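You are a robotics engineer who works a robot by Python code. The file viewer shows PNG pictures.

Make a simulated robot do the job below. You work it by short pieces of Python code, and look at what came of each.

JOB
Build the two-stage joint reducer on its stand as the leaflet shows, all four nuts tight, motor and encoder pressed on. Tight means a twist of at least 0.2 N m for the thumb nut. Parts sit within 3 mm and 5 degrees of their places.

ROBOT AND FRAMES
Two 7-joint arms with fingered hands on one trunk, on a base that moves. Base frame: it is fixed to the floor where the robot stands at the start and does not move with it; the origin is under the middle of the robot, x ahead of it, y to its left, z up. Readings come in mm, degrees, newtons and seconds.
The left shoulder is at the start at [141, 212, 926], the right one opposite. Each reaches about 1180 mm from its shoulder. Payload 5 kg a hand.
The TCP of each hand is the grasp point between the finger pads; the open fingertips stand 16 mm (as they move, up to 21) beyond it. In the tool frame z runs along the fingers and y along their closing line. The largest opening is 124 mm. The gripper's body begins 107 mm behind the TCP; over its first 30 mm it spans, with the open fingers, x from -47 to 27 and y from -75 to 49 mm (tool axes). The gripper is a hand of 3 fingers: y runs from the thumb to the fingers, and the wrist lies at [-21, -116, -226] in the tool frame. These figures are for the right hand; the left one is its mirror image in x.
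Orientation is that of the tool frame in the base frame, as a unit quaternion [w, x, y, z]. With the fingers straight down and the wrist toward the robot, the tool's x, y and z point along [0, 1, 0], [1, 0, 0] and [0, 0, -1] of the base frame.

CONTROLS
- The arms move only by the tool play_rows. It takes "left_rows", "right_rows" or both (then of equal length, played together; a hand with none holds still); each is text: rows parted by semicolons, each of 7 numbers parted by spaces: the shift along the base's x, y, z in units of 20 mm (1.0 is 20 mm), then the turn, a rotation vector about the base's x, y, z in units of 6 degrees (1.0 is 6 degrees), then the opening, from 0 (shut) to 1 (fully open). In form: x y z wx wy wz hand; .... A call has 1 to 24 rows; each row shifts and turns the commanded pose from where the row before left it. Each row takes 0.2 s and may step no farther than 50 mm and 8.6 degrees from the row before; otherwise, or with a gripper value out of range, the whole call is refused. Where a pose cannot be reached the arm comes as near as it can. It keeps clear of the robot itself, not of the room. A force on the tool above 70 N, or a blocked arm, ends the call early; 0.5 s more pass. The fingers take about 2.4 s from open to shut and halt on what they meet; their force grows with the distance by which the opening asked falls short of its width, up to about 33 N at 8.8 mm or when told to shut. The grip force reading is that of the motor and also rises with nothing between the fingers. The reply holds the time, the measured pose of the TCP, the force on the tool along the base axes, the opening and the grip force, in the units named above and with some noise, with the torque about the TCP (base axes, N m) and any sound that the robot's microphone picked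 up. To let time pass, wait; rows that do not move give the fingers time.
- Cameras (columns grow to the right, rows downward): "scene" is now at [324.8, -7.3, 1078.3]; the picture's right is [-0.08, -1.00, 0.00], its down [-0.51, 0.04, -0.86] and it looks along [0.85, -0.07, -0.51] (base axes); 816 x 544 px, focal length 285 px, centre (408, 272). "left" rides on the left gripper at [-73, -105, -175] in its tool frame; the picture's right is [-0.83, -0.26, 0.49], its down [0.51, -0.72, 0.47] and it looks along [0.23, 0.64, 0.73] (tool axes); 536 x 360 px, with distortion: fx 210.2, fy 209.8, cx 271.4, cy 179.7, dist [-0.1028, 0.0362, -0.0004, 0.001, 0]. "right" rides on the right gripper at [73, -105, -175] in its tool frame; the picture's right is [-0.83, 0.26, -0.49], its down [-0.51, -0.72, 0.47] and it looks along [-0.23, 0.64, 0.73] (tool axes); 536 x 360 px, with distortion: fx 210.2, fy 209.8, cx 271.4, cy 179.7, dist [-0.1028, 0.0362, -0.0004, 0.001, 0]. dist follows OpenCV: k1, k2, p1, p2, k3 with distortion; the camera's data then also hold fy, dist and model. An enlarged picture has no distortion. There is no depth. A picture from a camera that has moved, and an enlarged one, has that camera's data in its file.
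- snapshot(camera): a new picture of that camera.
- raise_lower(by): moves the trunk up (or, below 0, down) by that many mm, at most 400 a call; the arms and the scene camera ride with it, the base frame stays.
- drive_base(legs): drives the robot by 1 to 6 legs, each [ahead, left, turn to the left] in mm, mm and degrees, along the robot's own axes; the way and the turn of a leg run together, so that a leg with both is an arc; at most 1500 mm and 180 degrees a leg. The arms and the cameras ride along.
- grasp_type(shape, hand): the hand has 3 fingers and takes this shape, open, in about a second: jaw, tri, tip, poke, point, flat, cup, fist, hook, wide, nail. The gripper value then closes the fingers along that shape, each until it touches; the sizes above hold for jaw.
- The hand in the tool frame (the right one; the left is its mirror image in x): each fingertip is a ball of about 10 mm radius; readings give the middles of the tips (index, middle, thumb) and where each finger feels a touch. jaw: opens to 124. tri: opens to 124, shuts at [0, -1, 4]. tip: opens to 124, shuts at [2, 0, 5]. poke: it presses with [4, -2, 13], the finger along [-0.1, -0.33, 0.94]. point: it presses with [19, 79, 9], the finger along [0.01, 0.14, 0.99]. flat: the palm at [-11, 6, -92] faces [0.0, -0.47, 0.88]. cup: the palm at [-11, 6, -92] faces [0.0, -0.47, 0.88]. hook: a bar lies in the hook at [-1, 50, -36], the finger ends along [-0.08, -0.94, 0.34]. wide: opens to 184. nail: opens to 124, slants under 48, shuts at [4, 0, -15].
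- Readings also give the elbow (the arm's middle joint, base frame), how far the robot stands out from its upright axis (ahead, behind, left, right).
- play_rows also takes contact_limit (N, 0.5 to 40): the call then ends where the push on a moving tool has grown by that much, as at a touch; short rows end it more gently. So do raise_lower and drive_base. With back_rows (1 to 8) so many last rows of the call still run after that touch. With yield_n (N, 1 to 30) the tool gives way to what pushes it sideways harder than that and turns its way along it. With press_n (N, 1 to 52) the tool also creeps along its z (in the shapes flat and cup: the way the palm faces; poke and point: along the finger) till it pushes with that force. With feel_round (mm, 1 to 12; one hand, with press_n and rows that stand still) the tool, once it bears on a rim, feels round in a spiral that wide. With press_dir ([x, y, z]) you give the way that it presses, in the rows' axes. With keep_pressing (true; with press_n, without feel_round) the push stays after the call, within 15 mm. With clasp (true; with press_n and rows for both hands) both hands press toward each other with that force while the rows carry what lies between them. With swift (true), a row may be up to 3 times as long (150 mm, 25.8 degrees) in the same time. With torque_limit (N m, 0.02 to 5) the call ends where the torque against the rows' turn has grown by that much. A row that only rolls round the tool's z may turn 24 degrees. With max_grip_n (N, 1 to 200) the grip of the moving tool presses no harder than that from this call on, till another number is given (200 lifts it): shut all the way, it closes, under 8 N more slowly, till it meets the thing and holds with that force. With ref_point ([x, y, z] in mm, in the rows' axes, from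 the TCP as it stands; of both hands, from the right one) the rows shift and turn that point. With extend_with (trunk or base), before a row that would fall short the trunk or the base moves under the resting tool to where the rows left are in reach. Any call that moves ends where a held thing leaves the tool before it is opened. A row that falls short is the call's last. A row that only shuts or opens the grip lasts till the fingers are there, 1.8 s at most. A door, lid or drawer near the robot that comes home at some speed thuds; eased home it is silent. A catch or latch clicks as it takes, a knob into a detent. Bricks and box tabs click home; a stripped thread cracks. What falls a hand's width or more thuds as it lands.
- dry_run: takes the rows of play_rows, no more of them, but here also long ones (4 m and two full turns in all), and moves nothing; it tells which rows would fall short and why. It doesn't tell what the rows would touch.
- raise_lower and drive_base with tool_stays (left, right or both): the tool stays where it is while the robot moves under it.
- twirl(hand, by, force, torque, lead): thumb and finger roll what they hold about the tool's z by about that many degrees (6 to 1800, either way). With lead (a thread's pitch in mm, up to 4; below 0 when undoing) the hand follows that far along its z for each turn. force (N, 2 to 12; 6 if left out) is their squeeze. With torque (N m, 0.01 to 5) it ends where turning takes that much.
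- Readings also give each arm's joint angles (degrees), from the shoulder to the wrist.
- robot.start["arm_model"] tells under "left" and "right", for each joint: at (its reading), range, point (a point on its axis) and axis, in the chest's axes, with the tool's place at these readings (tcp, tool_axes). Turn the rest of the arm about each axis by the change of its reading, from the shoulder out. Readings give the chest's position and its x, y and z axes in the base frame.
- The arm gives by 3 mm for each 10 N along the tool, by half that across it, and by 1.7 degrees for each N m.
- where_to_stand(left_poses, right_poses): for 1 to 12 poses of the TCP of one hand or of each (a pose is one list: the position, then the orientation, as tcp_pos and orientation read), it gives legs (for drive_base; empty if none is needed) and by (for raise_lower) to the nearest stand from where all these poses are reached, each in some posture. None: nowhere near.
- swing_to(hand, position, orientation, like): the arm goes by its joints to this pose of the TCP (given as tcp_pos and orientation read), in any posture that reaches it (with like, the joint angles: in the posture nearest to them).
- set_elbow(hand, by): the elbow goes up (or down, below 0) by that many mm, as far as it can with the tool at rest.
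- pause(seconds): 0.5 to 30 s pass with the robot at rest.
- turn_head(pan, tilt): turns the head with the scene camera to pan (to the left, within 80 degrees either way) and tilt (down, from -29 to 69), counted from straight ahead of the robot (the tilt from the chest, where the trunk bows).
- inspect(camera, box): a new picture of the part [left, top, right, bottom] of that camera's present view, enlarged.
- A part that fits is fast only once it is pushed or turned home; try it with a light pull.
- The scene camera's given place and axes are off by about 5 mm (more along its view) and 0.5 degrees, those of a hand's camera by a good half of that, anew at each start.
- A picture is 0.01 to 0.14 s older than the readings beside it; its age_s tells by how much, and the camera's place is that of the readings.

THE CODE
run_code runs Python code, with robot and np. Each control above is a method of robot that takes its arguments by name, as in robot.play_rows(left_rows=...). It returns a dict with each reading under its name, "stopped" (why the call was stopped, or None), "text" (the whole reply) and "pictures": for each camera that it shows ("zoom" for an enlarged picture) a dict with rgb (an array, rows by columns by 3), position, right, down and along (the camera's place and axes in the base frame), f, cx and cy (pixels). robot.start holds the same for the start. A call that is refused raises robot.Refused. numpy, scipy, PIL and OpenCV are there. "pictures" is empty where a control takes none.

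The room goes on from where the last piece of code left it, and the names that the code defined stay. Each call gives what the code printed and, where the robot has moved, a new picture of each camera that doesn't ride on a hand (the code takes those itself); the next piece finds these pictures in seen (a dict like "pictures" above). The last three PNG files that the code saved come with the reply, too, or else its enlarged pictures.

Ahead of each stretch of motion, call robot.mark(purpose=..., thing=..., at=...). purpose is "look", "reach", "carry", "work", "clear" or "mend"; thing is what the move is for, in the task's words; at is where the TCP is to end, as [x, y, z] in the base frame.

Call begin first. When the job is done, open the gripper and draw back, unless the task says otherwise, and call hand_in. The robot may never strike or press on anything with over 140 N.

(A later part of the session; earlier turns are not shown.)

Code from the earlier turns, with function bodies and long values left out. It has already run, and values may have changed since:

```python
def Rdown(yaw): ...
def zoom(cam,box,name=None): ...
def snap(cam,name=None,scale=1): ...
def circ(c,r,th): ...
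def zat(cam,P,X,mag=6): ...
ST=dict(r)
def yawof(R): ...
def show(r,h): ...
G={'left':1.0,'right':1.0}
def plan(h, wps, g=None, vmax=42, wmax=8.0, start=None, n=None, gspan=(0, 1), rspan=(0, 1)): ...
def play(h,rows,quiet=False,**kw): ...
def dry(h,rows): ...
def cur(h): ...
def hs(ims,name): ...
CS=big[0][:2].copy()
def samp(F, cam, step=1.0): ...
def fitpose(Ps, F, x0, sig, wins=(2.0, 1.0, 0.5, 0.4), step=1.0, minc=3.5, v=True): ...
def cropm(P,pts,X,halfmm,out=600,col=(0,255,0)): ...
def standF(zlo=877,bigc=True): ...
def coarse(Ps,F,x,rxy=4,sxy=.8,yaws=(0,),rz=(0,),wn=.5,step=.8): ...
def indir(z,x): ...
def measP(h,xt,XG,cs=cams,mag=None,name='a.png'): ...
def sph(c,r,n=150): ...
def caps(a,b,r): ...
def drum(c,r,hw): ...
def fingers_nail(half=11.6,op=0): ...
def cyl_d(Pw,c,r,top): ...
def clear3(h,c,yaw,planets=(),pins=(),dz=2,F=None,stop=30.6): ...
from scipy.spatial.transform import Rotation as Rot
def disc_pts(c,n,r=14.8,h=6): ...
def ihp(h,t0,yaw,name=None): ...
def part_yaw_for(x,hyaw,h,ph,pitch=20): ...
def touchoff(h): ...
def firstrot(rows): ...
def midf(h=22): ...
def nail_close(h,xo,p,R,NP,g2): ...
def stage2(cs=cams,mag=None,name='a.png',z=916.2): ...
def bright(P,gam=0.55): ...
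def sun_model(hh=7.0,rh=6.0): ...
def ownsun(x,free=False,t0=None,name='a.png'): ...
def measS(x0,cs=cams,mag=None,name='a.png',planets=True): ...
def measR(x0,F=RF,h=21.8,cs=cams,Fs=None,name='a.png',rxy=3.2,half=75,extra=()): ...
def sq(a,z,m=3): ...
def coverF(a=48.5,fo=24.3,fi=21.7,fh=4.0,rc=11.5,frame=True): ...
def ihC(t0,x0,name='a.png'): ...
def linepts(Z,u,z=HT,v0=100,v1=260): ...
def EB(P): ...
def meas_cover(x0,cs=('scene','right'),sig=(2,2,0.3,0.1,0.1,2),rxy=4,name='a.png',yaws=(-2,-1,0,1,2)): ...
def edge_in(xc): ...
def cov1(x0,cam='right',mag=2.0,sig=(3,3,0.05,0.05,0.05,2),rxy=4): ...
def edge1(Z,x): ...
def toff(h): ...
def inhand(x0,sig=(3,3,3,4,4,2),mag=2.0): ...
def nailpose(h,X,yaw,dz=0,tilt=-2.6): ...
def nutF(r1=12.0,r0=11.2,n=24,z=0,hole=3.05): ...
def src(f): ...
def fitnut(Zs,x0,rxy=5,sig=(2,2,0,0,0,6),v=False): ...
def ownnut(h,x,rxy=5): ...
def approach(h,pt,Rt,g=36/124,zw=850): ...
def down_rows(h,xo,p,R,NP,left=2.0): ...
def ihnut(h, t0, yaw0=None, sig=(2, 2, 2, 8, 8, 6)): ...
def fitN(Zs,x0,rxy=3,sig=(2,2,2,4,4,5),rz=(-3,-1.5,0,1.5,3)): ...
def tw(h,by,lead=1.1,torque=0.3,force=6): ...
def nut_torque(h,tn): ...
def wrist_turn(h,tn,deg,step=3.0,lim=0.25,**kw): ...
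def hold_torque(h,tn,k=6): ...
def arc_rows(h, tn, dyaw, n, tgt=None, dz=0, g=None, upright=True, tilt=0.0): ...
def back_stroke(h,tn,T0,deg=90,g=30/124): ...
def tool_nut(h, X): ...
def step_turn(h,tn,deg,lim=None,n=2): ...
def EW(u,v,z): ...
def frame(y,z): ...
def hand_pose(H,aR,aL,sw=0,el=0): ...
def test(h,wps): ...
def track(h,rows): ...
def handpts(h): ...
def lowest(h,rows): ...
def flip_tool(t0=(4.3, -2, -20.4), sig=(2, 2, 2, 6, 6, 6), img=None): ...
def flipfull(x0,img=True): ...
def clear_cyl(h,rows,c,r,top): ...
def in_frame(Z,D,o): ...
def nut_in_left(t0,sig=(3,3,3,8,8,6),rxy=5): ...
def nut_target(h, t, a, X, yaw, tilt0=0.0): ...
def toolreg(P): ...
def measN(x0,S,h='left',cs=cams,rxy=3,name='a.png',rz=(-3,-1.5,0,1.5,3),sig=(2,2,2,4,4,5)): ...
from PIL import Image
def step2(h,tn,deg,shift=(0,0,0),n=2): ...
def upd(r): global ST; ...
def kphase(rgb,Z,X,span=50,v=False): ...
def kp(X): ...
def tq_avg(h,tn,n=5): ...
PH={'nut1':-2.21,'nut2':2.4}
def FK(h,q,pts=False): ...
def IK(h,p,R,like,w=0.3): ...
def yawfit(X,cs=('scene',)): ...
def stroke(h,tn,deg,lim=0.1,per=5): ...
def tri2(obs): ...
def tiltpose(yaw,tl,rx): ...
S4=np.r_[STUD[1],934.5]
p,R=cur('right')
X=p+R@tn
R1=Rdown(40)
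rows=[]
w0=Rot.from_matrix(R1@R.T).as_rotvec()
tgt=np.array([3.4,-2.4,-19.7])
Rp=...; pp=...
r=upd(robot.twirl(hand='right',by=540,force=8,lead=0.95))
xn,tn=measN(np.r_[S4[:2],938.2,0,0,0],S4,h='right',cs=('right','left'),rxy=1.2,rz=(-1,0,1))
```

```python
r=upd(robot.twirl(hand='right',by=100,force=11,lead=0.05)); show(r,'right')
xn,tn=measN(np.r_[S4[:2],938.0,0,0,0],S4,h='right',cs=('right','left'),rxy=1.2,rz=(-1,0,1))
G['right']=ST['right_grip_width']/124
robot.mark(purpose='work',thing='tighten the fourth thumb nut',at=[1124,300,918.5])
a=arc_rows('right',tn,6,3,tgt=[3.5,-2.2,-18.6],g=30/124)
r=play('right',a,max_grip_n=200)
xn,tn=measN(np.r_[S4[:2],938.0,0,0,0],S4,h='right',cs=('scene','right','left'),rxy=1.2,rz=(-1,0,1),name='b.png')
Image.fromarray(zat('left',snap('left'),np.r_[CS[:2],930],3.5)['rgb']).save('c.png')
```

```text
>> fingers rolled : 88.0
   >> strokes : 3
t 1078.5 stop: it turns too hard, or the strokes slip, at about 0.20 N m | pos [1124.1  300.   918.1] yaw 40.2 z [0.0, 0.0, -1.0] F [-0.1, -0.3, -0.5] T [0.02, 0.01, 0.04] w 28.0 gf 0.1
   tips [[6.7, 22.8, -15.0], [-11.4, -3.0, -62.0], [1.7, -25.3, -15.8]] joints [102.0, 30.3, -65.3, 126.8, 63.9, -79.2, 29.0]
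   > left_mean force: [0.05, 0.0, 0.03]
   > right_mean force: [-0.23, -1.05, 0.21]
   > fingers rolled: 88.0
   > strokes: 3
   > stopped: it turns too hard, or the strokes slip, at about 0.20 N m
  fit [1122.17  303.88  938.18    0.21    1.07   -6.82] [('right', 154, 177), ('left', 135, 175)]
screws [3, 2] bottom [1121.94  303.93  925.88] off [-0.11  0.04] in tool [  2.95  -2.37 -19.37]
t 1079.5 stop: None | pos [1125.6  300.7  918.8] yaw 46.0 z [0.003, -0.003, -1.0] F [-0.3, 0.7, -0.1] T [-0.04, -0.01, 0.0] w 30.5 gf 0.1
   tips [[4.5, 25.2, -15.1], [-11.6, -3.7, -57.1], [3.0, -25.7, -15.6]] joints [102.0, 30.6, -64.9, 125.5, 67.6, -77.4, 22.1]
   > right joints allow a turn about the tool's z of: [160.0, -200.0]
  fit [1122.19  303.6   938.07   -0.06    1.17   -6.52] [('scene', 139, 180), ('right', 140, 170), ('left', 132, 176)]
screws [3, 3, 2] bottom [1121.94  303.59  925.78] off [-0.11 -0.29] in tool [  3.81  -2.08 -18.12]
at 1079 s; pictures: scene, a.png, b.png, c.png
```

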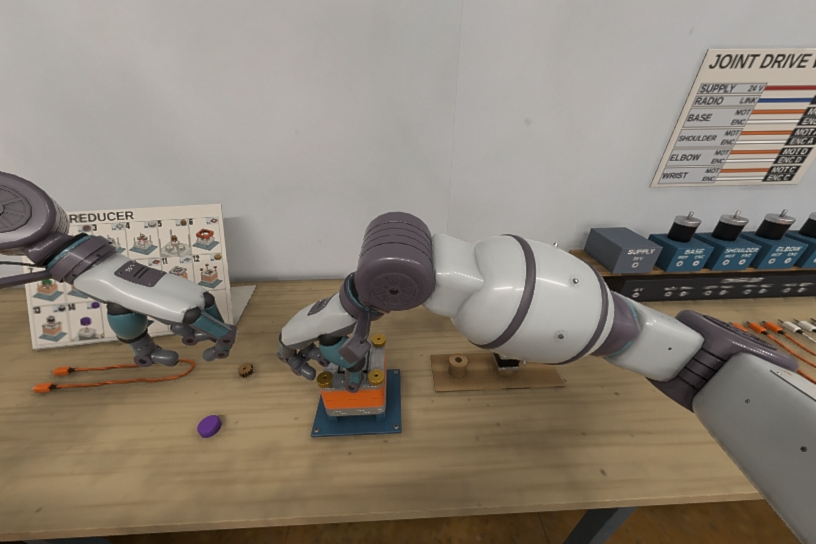

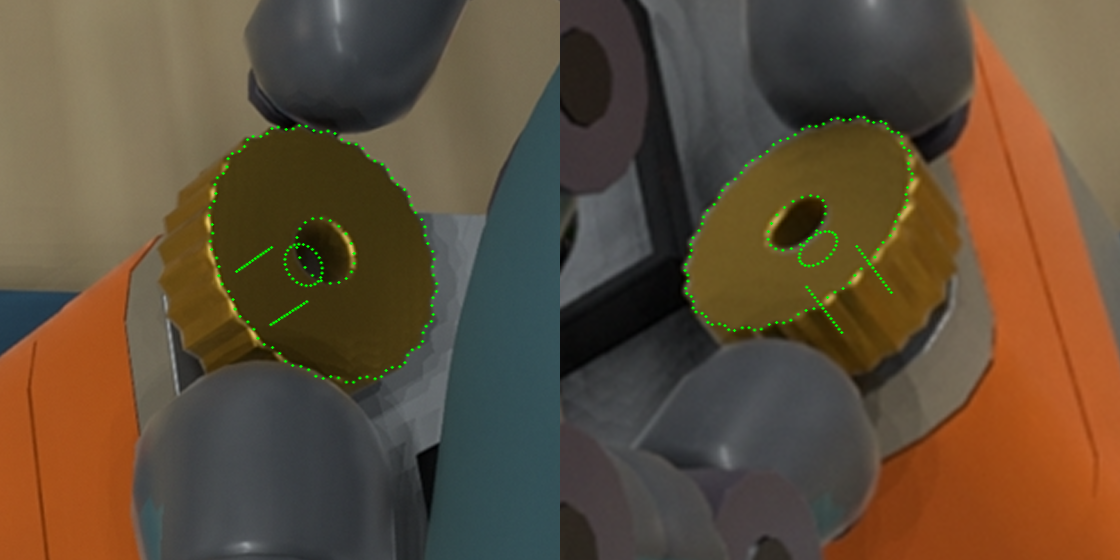

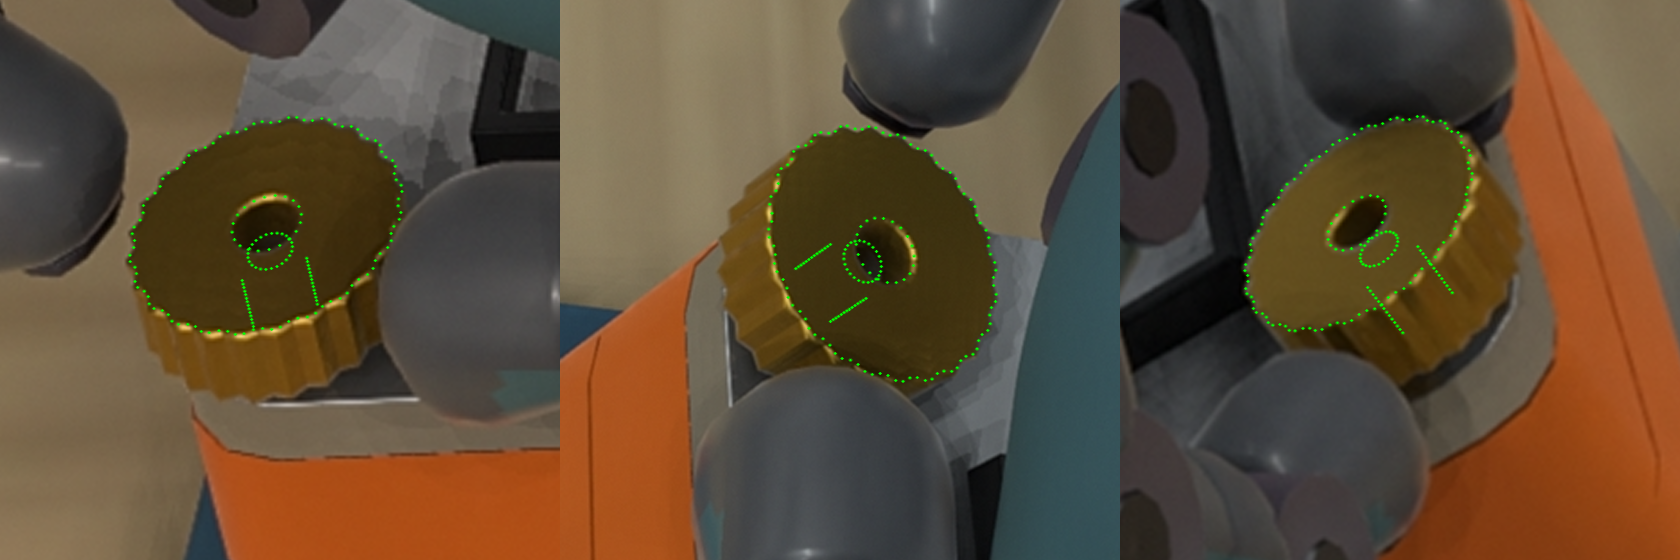

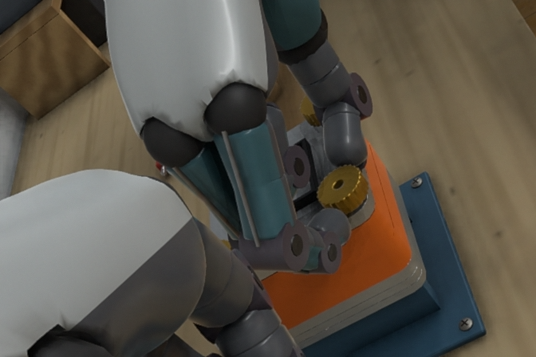

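```python
X4=np.r_[S4[:2],938.0]
r=play('right',[[0,0,-0.02,0,0,0,0],[0,0,0,0,0,0,0],[0,0,0,0,0,0,0]],max_grip_n=26,quiet=True); print(ST['right_mean force'],ST['right_grip_width'],ST['right_touch'],yawfit(X4,('left','right')))
tn=np.array([3.7,-2.1,-18.5]); F=np.zeros(3)
for i in range(5):
    r,F=step2('right',tn,6,shift=(0.1*F[0],0.12*F[1],0)); print('    ',yawfit(X4,('left','right')))
    if r['stopped'] or nut_torque('right',tn)>0.26 or np.linalg.norm(F[:2])>5: break
Image.fromarray(zat('left',snap('left'),X4,6)['rgb']).save('a.png')
```

```text
[-1.05, -1.8, 0.01] 17.4 [[4.4, 9.9, -14.1], None, [4.0, -14.1, -15.9]] [1122.05  303.77  938.      0.      0.      8.13]
yaw 40.3 Ftool [ 2.27 -2.56 -0.28] T [0.0, -0.04, 0.11] Tz nut 0.105 w 17.3 [6.9, 16.8, -15.4] [1.1, -21.5, -17.1] [[3.5, 10.8, -14.3], None, [3.4, -14.4, -16.4]] None
     [1122.09  303.67  938.      0.      0.     -7.8 ]
yaw 34.6 Ftool [ 2.56 -1.74  0.17] T [-0.06, -0.03, 0.17] Tz nut 0.169 w 17.1 [6.9, 16.8, -15.4] [1.1, -21.3, -17.1] [[3.7, 10.9, -13.9], None, [0.7, -13.0, -14.7]] None
     [1122.18  303.61  938.      0.      0.     -6.83]
yaw 28.8 Ftool [ 5.75  0.93 -0.21] T [-0.1, -0.03, 0.18] Tz nut 0.196 w 17.0 [5.5, 15.9, -15.0] [3.5, -20.7, -18.2] [[4.0, 11.1, -14.5], None, [2.5, -12.5, -15.4]] None
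     [1122.25  303.74  938.      0.      0.     -7.37]
at 1084 s; pictures: scene, a.png
```

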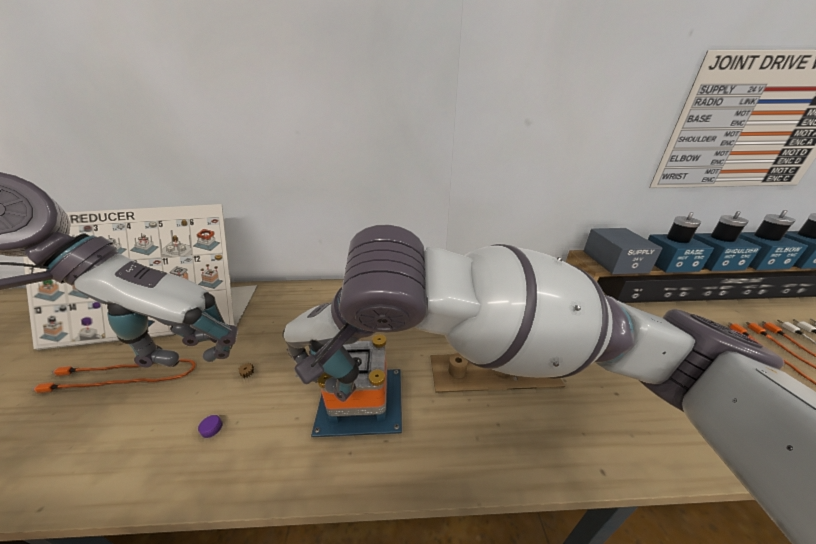

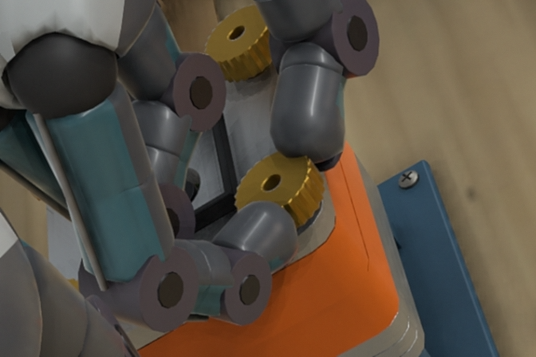

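```python
xn,tn_=measN(np.r_[S4[:2],938.0,0,0,-7],S4,h='right',cs=('right','left'),rxy=1.2,rz=(-1,0,1))
print(ST['right_fingertips'],ST['right_touch'])
```

```text
fit [1122.36  303.69  937.86    1.16    0.7    -7.11] [('right', 115, 133), ('left', 89, 144)]
screws [2, 2] bottom [1122.21  303.94  925.56] off [0.16 0.05] in tool [  0.47  -1.87 -18.6 ]
[[5.5, 15.9, -15.0], [-12.3, -3.1, -71.2], [3.5, -20.7, -18.2]] [[4.0, 11.1, -14.5], None, [2.5, -12.5, -15.4]]
at 1084 s; pictures: a.png
```

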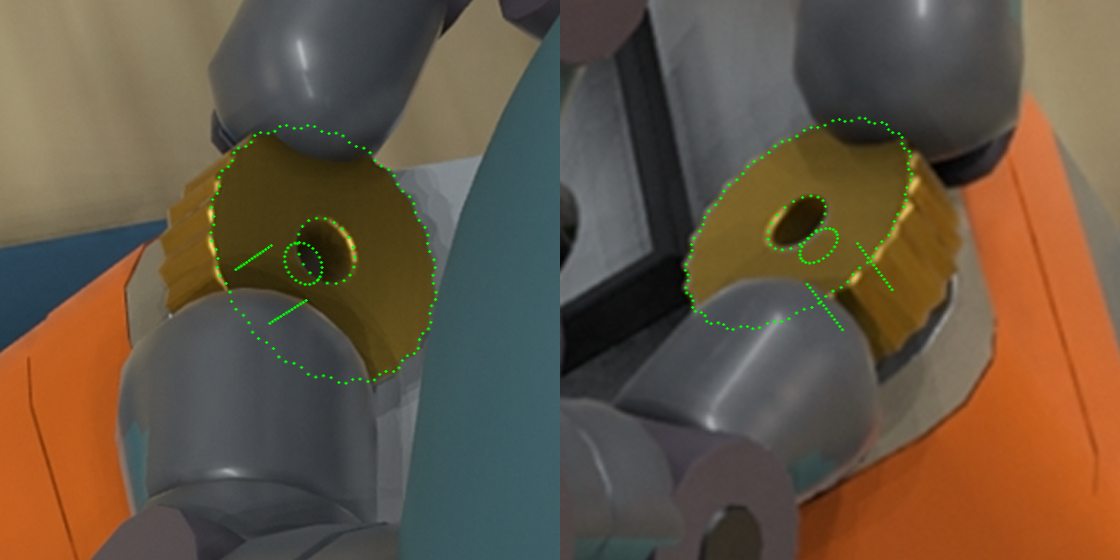

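```python
robot.mark(purpose='mend',thing='grip the fourth thumb nut anew',at=[1125,300.5,918.5])
r=play('right',[[0,0,0,0,0,0,29/124]],max_grip_n=200,quiet=True)
a=arc_rows('right',np.array([3.2,-1.7,-18.5]),17,3,tgt=[4.2,-2.3,-18.6],g=29/124,upright=False)
r=play('right',a,quiet=True)
xn,tn_=measN(np.r_[S4[:2],938.0,0,0,-7],S4,h='right',cs=('scene','right','left'),rxy=1.2,rz=(-1,0,1)); print(ST['right_fingertips'],yawof(cur('right')[1]))
```

```text
fit [1122.35  303.66  937.92   -0.07    1.2    -6.82] [('scene', 154, 177), ('right', 146, 174), ('left', 139, 178)]
screws [3, 3, 2] bottom [1122.1   303.64  925.62] off [ 0.05 -0.24] in tool [  3.81  -2.83 -18.57]
[[3.9, 24.5, -14.7], [-12.0, -5.1, -57.0], [3.1, -25.4, -16.1]] 45.234760876594784
at 1088 s; pictures: scene, a.png
```

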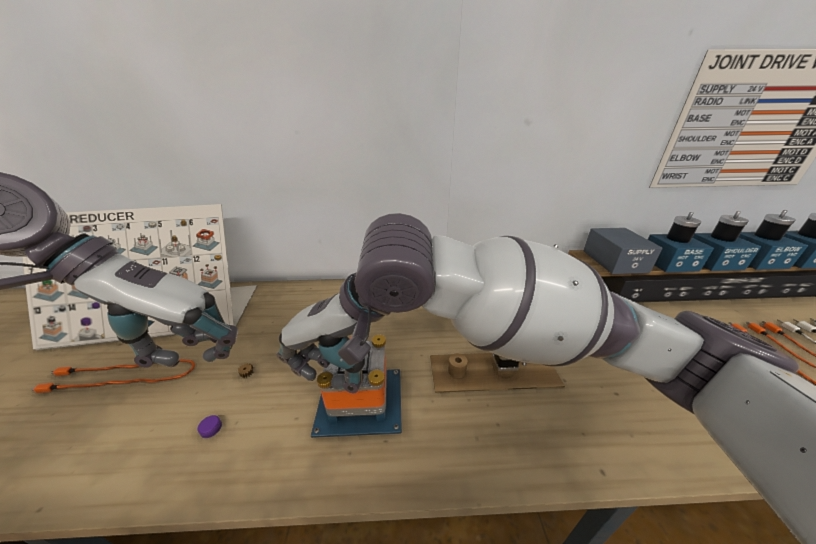

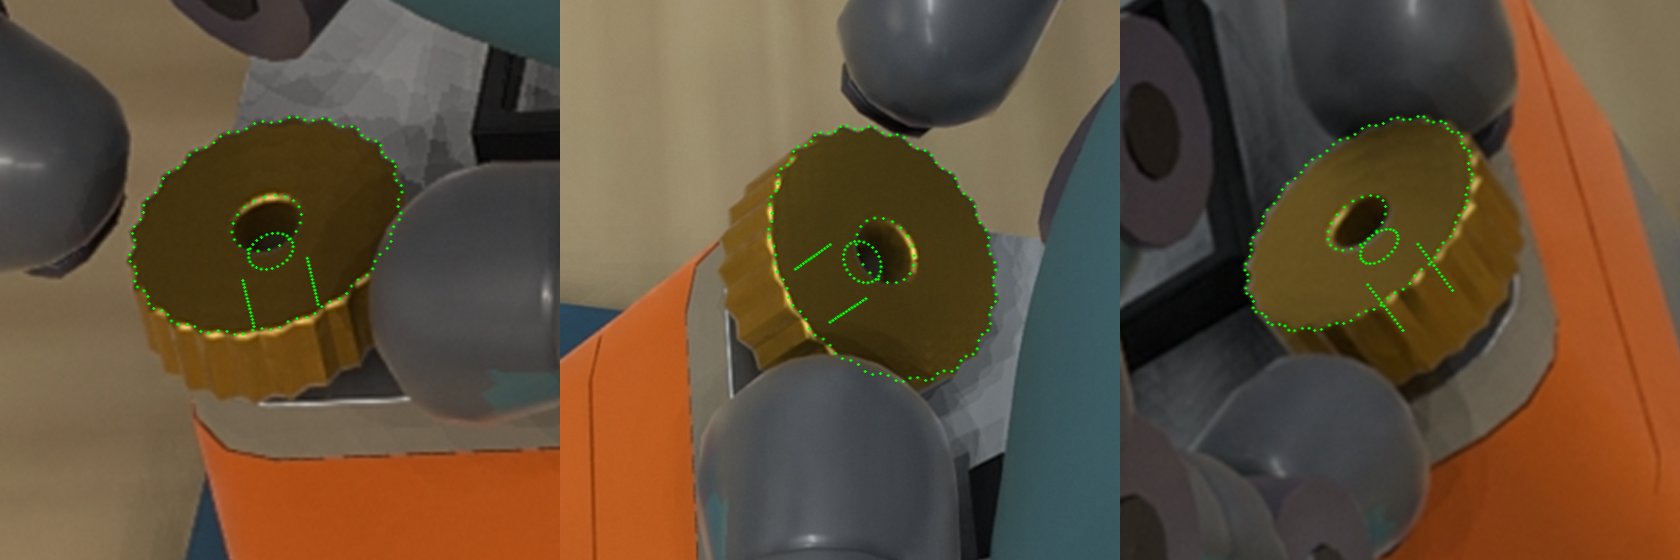

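```python
import io,contextlib
def qmeas(h,S,x0,cs=('right','left')):
    with contextlib.redirect_stdout(io.StringIO()):
        return measN(np.r_[S[:2],938.0,0,0,x0[5]],S,h=h,cs=cs,rxy=0.7,rz=(0,))
robot.mark(purpose='work',thing='tighten the fourth thumb nut',at=[1125,299,918.5])
r=play('right',[[0,0,0,0,0,0,0]]*3,max_grip_n=28,quiet=True)
xn,tm=qmeas('right',S4,xn); print(ST['right_mean force'],ST['right_grip_width'],ST['right_fingertips'],tm,xn[5])
tn=np.array([4.0,-2.6,-18.6])
for i in range(6):
    sx=float(np.clip(0.8*(tm[0]-4.0),-1.2,1.2))-(0.6 if i==0 else 0)
    r,F=step2('right',tn,5,shift=(sx,0,0)); xn,tm=qmeas('right',S4,xn); print('    shift',round(sx,2),'nut in tool',tm,'phase',round(xn[5],1))
    if r['stopped'] or nut_torque('right',tn)>0.29 or np.linalg.norm(F[:2])>6 or abs(tm[0]-4)>2.5: break
```

```text
[-0.46, -0.68, 0.0] 16.8 [[6.2, 17.2, -15.2], [-11.8, -4.2, -68.3], [1.9, -21.1, -17.4]] [  4.38  -2.55 -18.72] -7.006738387464725
yaw 40.6 Ftool [ 0.52 -1.38  0.32] T [-0.02, 0.03, 0.08] Tz nut 0.076 w 16.7 [6.2, 17.2, -15.2] [0.6, -20.9, -16.8] [[5.5, 11.4, -14.5], None, [2.7, -14.0, -15.9]] None
    shift -0.3 nut in tool [  3.93  -2.43 -18.61] phase -6.9
yaw 35.5 Ftool [ 1.04 -1.93  0.28] T [0.03, -0.03, 0.2] Tz nut 0.195 w 16.7 [6.2, 17.2, -15.2] [0.5, -20.3, -17.2] [[4.4, 11.0, -14.8], None, [3.0, -14.0, -16.1]] None
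    shift -0.05 nut in tool [  4.04  -2.84 -19.05] phase -7.8
yaw 30.4 Ftool [-2.06 -2.15 -0.63] T [0.07, 0.03, 0.15] Tz nut 0.136 w 16.4 [6.5, 15.8, -14.8] [1.7, -21.0, -16.9] [[6.7, 10.3, -15.2], None, [4.8, -14.0, -16.0]] None
    shift 0.03 nut in tool [  6.23  -2.9  -18.09] phase -7.8
yaw 25.5 Ftool [-8.   -1.19 -0.2 ] T [0.09, 0.01, 0.19] Tz nut 0.164 w 16.4 [6.5, 15.8, -14.8] [0.8, -21.6, -17.7] [[6.3, 10.3, -14.1], None, [3.9, -13.8, -15.2]] None
    shift 1.2 nut in tool [  6.22  -2.83 -18.  ] phase -8.0
at 1093 s; pictures: scene, a.png
```

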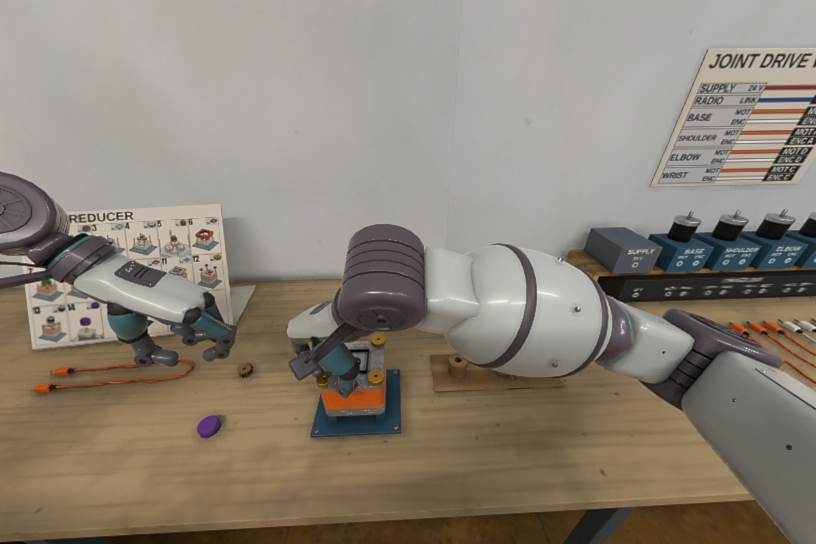

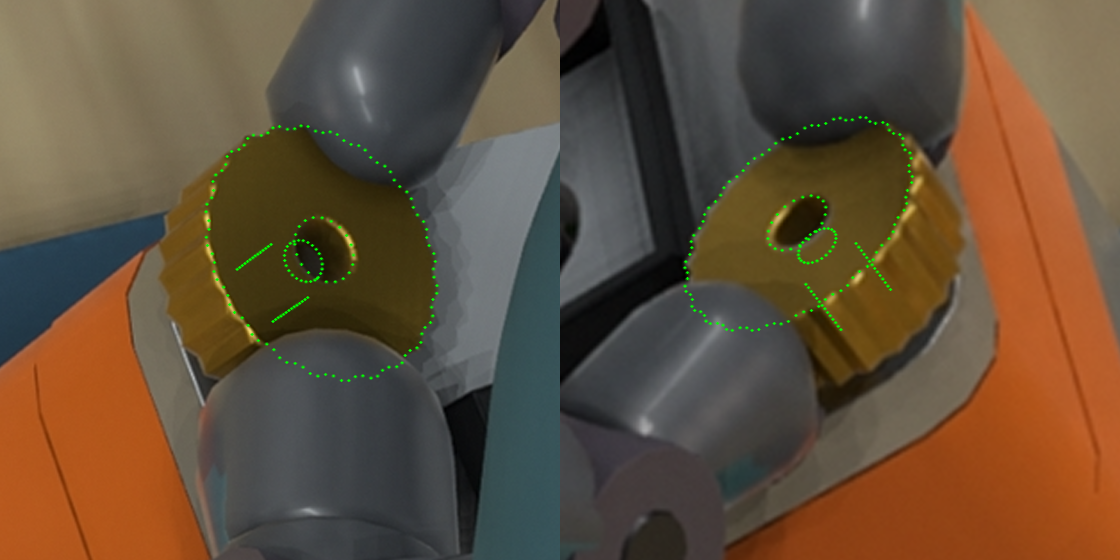

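```python
robot.mark(purpose='mend',thing='grip the fourth thumb nut anew',at=[1125,300,918.5])
r=play('right',[[0,0,0,0,0,0,29/124]],max_grip_n=200,quiet=True)
a=arc_rows('right',np.array([3.3,-2.6,-18.6]),12,2,tgt=[3.5,-2.3,-18.8],g=29/124,upright=False)
r=play('right',a,quiet=True)
xn,tn_=measN(np.r_[S4[:2],938.0,0,0,-7],S4,h='right',cs=('right','left'),rxy=1.2,rz=(-1,0,1)); print(ST['right_fingertips'],yawof(cur('right')[1]))
```

```text
fit [1122.36  303.82  938.32    0.18    1.07   -6.87] [('right', 145, 182), ('left', 122, 178)]
screws [2, 2] bottom [1122.13  303.86  926.02] off [ 0.09 -0.03] in tool [  4.01  -2.73 -18.58]
[[3.9, 24.1, -15.5], [-12.2, -4.0, -57.4], [3.3, -26.1, -15.9]] 37.41060080881881
at 1096 s; pictures: scene, a.png
```

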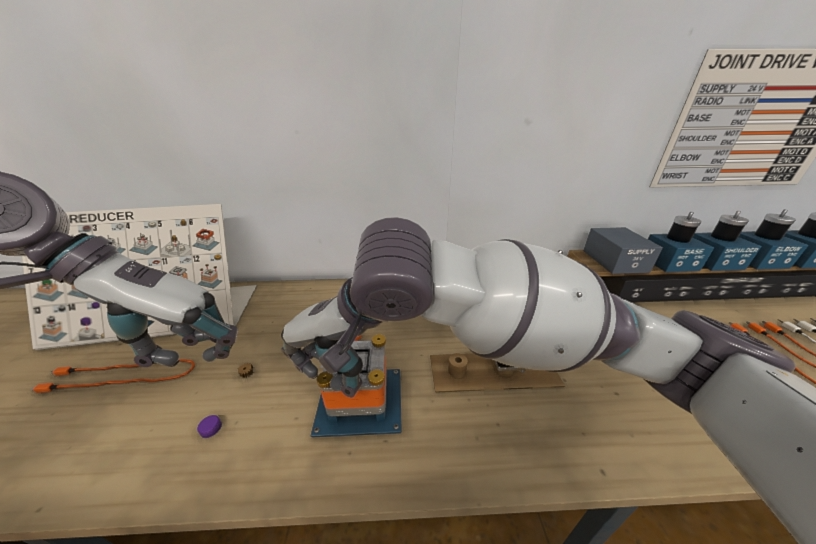

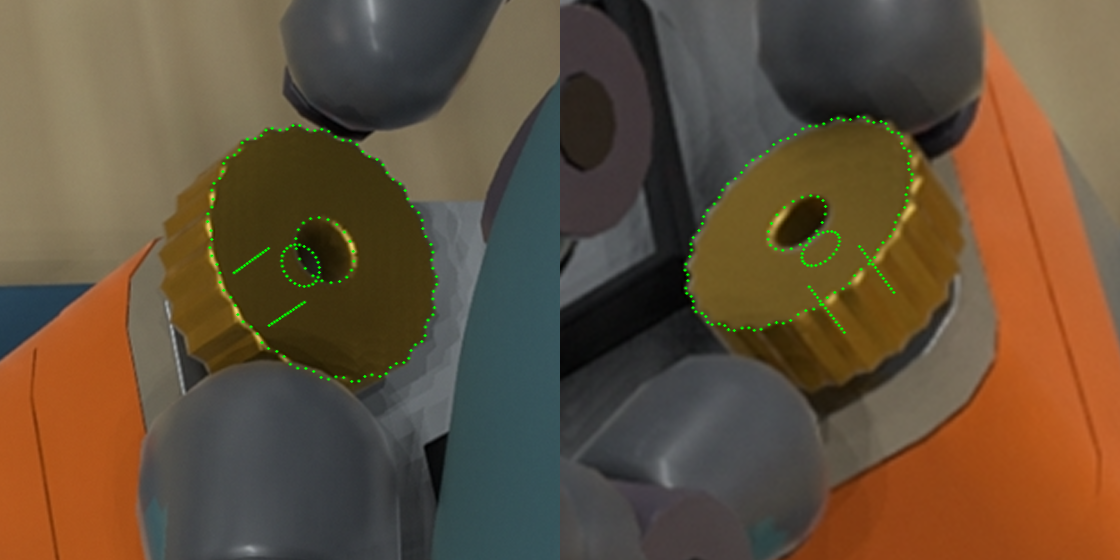

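```python
robot.mark(purpose='work',thing='tighten the fourth thumb nut',at=[1124,299,918.5])
p,R=cur('right')
r=play('right',[[*(R@np.array([0.3,-0.2,0])/20),0,0,0,0],[0,0,0,0,0,0,0],[0,0,0,0,0,0,0]],max_grip_n=33,quiet=True)
xn,tm=qmeas('right',S4,xn); print(ST['right_finger_force'],ST['right_mean force'],ST['right_grip_width'],ST['right_fingertips'],tm,xn[5])
tn=np.array([3.7,-2.6,-18.6])
for i,dg in enumerate([8,3,2.5,2.5,2.5,2.5,3,3]):
    sx=float(np.clip(0.5*(tm[0]-3.6),-0.6,0.6))
    r,F=step2('right',tn,dg,shift=(sx,0,0)); xn,tm=qmeas('right',S4,xn)
    tq=tq_avg('right',tn,2); ta=(tq[1]*2+nut_torque('right',tn))/3
    print('    shift',round(sx,2),'nut in tool',tm,'phase',round(xn[5],1),tq,round(ta,3))
    if r['stopped'] or ta>0.28 or np.linalg.norm(F[:2])>6 or abs(tm[0]-3.7)>2.0: break
```

```text
33.0 [-0.75, 0.89, -0.04] 17.3 [[5.2, 17.2, -14.7], [-11.8, -4.8, -70.3], [1.5, -20.6, -17.0]] [  3.28  -2.35 -18.99] -6.5341018473718435
yaw 29.3 Ftool [ 2.7  -0.29 -0.55] T [-0.04, -0.02, 0.1] Tz nut 0.106 w 17.3 [5.2, 17.2, -14.7] [1.6, -21.0, -17.2] [[5.2, 11.6, -14.9], None, [1.5, -13.9, -16.4]] None
    shift -0.16 nut in tool [  2.87  -2.73 -19.37] phase -7.8 ([0.11, 0.07], 0.091) 0.096
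yaw 26.2 Ftool [ 3.8   1.26 -0.81] T [-0.07, 0.0, 0.12] Tz nut 0.135 w 17.3 [6.2, 17.2, -14.7] [2.8, -21.0, -18.5] [[4.8, 10.9, -14.8], None, [1.9, -13.6, -16.2]] None
    shift -0.36 nut in tool [  2.09  -2.32 -18.93] phase -7.6 ([0.09, 0.11], 0.104) 0.114
yaw 23.7 Ftool [3.2  0.66 0.33] T [0.0, -0.05, 0.08] Tz nut 0.091 w 16.8 [6.2, 17.2, -14.7] [2.8, -21.0, -18.5] [[5.5, 11.0, -15.6], None, [2.6, -14.8, -15.9]] None
    shift -0.6 nut in tool [  3.55  -2.19 -18.52] phase -7.0 ([0.07, 0.12], 0.092) 0.092
yaw 21.4 Ftool [ 1.51  1.85 -0.28] T [-0.05, 0.02, 0.09] Tz nut 0.101 w 16.7 [6.1, 15.7, -15.7] [4.4, -21.5, -16.3] [[5.0, 10.5, -14.8], None, [4.5, -14.0, -15.4]] None
    shift -0.03 nut in tool [  4.57  -2.54 -18.71] phase -7.6 ([0.17, 0.15], 0.164) 0.143
yaw 18.8 Ftool [ 0.76  2.73 -0.24] T [-0.03, 0.06, 0.18] Tz nut 0.192 w 16.6 [6.1, 15.7, -15.7] [2.7, -21.4, -17.1] [[5.0, 9.9, -15.5], None, [3.8, -13.8, -15.4]] None
    shift 0.49 nut in tool [  4.3   -2.34 -18.44] phase -7.9 ([0.19, 0.21], 0.199) 0.197
yaw 16.5 Ftool [ 1.02  1.8  -0.33] T [-0.04, 0.05, 0.23] Tz nut 0.239 w 16.5 [6.1, 15.7, -15.7] [2.7, -21.4, -17.1] [[4.6, 10.4, -15.2], None, [3.4, -13.6, -14.1]] None
    shift 0.35 nut in tool [  4.33  -2.53 -18.66] phase -8.3 ([0.22, 0.18], 0.197) 0.211
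yaw 13.6 Ftool [ 0.46 -0.02 -0.25] T [0.0, 0.04, 0.24] Tz nut 0.241 w 16.0 [6.1, 15.7, -15.7] [2.6, -20.5, -17.4] [[4.9, 10.1, -14.0], None, [2.6, -14.2, -14.4]] None
    shift 0.37 nut in tool [  3.81  -2.28 -18.2 ] phase -8.7 ([0.2, 0.24], 0.22) 0.227
yaw 10.9 Ftool [-0.46  0.26 -0.2 ] T [-0.01, 0.04, 0.25] Tz nut 0.25 w 15.9 [6.1, 15.7, -15.7] [2.6, -20.5, -17.4] [[3.7, 9.7, -13.2], None, [2.9, -14.1, -14.6]] None
    shift 0.11 nut in tool [  3.69  -2.35 -18.13] phase -11.5 ([0.25, 0.26], 0.252) 0.251
at 1113 s; pictures: scene, a.png
```

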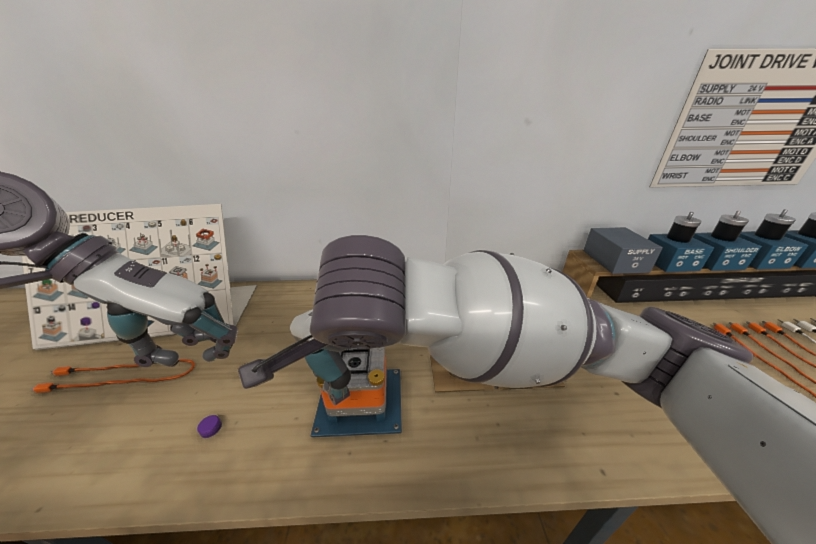

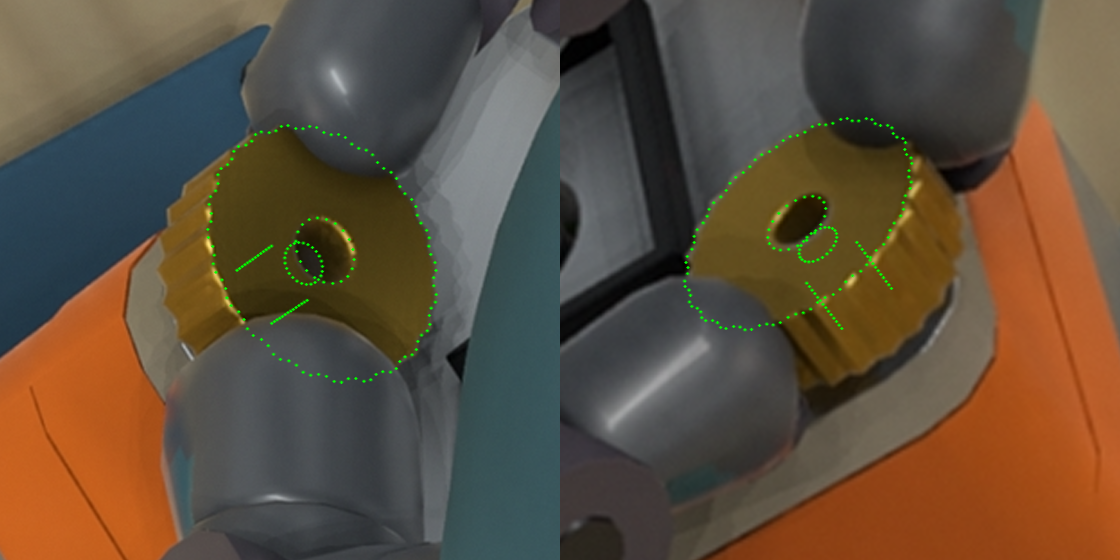

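```python
for i,dg in enumerate([3,3,3]):
    sx=float(np.clip(0.5*(tm[0]-3.7),-0.6,0.6))
    r,F=step2('right',tn,dg,shift=(sx,0,0.15)); xn,tm=qmeas('right',S4,xn)
    print('    shift',round(sx,2),'nut in tool',tm,'phase',round(xn[5],1))
    if r['stopped'] or nut_torque('right',tn)>0.31 or nut_torque('right',tn)<0.19 or np.linalg.norm(F[:2])>4 or abs(tm[0]-3.7)>1.5 or ST['right_grip_width']<14: break
print(tq_avg('right',tn,2))
robot.mark(purpose='clear',thing='let go of the fourth thumb nut',at=[1124,299,960])
r=play('right',[[0,0,0,0,0,0,33/124]],max_grip_n=200,quiet=True)
xn,tm=qmeas('right',S4,xn); print(xn,tm)
```

```text
yaw 7.7 Ftool [ 0.59 -1.34 -0.56] T [0.03, 0.08, 0.29] Tz nut 0.287 w 15.9 [6.1, 15.7, -15.7] [2.3, -21.5, -17.5] [[4.5, 10.3, -13.8], None, [3.9, -13.8, -15.6]] None
    shift -0.0 nut in tool [  4.    -2.56 -18.38] phase -14.4
yaw 4.8 Ftool [-0.45 -1.06 -0.49] T [-0.01, 0.03, 0.29] Tz nut 0.285 w 16.0 [6.1, 15.7, -15.7] [2.3, -21.5, -17.5] [[4.3, 9.8, -13.4], None, [3.2, -14.4, -15.0]] None
    shift 0.15 nut in tool [  3.85  -2.25 -17.94] phase -17.8
yaw 1.7 Ftool [ 0.12 -0.07 -0.32] T [0.03, 0.09, 0.32] Tz nut 0.32 w 16.0 [6.1, 15.7, -15.7] [2.3, -21.5, -17.5] [[4.8, 10.2, -14.7], None, [4.0, -13.6, -15.0]] None
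    shift 0.08 nut in tool [  3.86  -2.33 -18.09] phase -20.2
([0.3, 0.29], 0.294)
[1122.28  303.81  937.98    1.27    0.73  -18.81] [  3.86  -2.45 -19.13]
at 1118 s; pictures: scene, a.png
```

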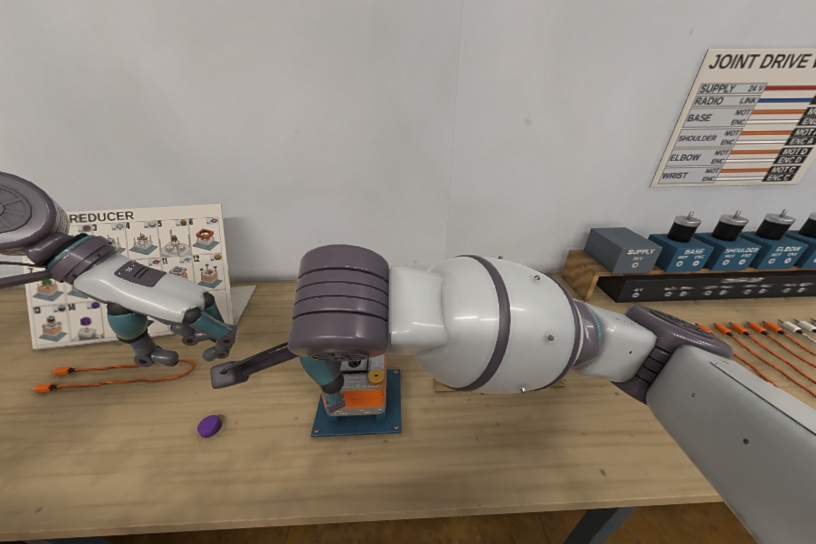

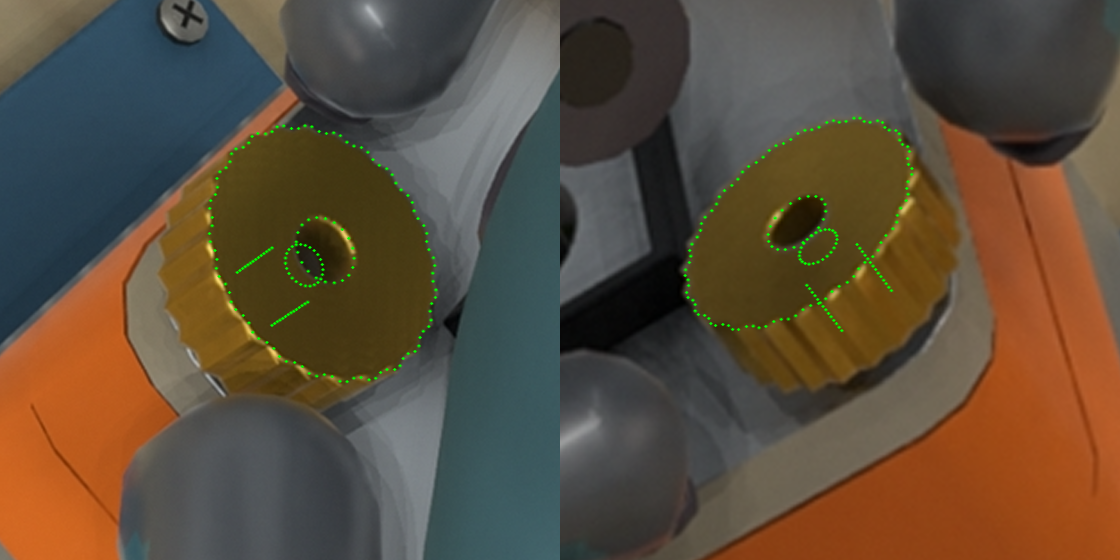

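```python
PH['nut4']=-3.8
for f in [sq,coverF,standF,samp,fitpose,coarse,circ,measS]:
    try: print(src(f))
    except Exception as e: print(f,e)
P=snap('left'); Image.fromarray(zat('left',P,np.array([1088,-33.5,870]),6)['rgb']).save('a.png')
P=snap('scene'); Image.fromarray(zat('scene',P,np.array([1196,498,835.]),6)['rgb']).save('b.png')
Image.fromarray(zoom('scene',[20,295,125,352])['rgb']).save('c.png') if False else None
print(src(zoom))
```

```text
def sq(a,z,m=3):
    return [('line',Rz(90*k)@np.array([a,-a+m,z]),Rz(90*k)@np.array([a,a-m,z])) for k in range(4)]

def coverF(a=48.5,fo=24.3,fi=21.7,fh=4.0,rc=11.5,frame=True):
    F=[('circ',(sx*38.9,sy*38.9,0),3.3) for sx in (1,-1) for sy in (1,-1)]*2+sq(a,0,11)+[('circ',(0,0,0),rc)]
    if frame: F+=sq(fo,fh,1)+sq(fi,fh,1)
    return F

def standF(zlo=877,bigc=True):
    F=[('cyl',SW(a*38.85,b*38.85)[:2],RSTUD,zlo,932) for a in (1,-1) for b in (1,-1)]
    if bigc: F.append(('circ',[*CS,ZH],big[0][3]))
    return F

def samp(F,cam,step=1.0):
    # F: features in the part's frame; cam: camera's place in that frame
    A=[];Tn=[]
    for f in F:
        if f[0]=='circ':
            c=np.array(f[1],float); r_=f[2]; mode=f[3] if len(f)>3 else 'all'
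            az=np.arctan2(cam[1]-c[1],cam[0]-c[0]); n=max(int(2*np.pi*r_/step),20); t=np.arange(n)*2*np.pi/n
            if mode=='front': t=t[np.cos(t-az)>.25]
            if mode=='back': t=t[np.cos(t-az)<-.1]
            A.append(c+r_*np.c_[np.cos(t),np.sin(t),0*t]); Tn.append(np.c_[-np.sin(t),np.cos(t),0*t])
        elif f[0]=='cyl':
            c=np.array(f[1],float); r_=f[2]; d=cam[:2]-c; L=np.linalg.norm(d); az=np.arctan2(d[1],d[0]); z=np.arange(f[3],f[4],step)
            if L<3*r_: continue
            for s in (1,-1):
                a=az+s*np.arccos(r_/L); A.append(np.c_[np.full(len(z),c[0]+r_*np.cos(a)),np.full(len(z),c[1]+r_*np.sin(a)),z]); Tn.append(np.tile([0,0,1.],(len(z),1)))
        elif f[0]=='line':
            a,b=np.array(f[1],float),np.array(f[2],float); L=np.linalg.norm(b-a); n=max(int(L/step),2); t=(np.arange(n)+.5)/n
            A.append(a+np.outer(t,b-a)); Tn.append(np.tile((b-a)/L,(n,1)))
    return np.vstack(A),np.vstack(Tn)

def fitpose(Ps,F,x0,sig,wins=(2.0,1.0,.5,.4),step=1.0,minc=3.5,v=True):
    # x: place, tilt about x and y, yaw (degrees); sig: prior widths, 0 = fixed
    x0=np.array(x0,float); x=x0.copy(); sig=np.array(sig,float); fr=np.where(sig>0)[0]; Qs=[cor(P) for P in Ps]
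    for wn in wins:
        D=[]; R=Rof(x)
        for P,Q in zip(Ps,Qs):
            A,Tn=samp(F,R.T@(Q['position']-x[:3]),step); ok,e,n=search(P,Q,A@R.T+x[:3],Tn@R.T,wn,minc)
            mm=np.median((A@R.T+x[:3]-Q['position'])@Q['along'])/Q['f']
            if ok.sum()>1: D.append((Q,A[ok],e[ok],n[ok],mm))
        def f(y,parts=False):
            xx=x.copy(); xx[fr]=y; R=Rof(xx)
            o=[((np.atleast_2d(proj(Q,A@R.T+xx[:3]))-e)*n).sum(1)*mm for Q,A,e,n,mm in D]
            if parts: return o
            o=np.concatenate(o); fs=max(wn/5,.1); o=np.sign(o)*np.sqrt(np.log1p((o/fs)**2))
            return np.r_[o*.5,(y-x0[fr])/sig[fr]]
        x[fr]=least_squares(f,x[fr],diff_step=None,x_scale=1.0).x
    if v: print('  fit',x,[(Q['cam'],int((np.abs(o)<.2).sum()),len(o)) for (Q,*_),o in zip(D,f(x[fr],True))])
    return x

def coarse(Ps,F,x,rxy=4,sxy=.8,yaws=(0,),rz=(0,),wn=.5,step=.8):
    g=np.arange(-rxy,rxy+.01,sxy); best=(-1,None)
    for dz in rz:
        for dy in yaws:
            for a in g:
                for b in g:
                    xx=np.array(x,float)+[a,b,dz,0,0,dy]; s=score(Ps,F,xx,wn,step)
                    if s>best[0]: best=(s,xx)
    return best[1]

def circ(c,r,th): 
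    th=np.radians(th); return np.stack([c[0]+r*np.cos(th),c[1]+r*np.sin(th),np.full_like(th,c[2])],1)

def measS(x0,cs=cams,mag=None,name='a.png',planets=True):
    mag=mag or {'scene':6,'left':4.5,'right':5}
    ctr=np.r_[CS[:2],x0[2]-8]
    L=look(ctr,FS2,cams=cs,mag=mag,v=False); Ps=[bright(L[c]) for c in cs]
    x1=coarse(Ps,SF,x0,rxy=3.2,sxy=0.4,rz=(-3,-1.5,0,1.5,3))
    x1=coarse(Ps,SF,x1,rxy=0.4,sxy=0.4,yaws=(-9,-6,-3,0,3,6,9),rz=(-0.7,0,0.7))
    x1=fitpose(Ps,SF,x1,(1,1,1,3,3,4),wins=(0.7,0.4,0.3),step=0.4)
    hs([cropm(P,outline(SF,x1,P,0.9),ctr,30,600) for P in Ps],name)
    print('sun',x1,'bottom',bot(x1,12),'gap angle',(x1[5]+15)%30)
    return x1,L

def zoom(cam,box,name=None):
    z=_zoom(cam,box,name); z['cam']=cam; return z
at 1118 s; pictures: a.png, b.png
```

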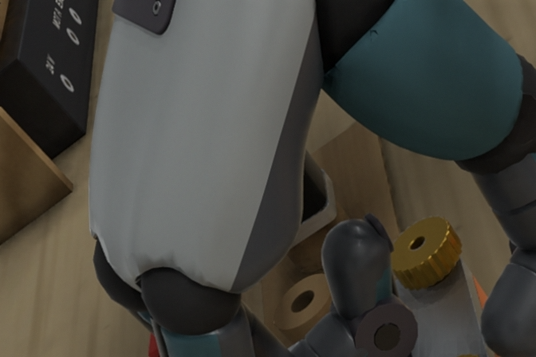

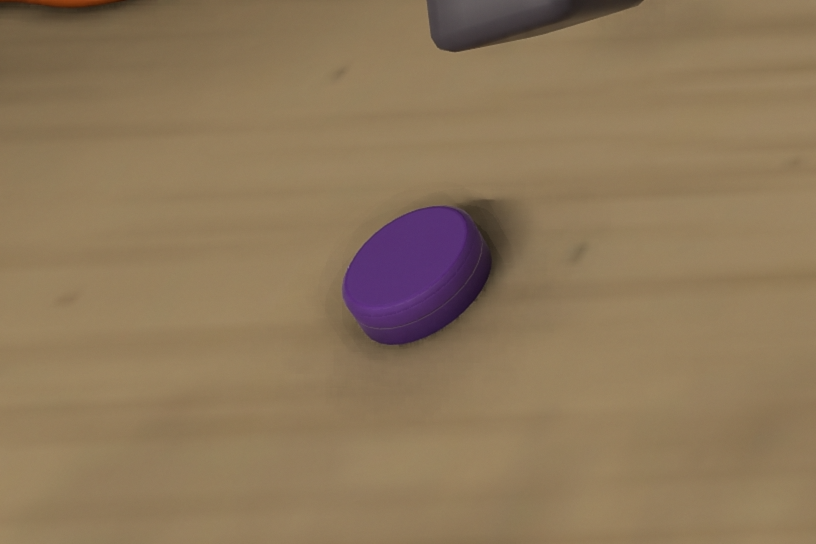

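```python
MX=np.array([1088,-33.5,884.0])
Rm=Rdown(67.8); pgm=MX+[0,0,-7.5]-Rm@np.array([-3.5,0,0])
robot.mark(purpose='reach',thing='motor',at=list(pgm))
p,R=cur('right')
a=plan('right',[(p+[0,0,28],None),(p+[-3,-40,46],None),(np.array([1098,90,958]),None),(pgm+[0,0,55],Rm)],rspan=(0.12,0.95))
print(len(a),lowest('right',a))
if dry('right',a):
    r=play('right',a,quiet=True)
    r=upd(robot.grasp_type(shape='tri',hand='right')); G['right']=1.0; show(r,'right')
    Zs=[zat(c,snap(c),MX-[0,0,10],m) for c,m in (('scene',6),('right',4),('left',6))]
    hs([cropm(Z,None,MX-[0,0,10],48,600) for Z in Zs],'a.png')
```

```text
14 [928, 944, 960, 968, 968, 967, 966, 965, 963, 957, 950, 943, 938, 937]
t 1122.4 stop: None | pos [1082.6  -34.2  931.5] yaw 67.7 z [-0.0, -0.002, -1.0] F [-1.2, 0.4, -0.6] T [0.01, 0.0, 0.02] w 112.7 gf 0.0
   tips [[11.7, 69.8, 4.2], [-12.6, 64.6, 5.3], [0.9, -71.0, 3.2]] joints [94.0, 60.4, -49.2, 111.0, 106.1, -80.6, -41.6]
at 1123 s; pictures: scene, a.png
```

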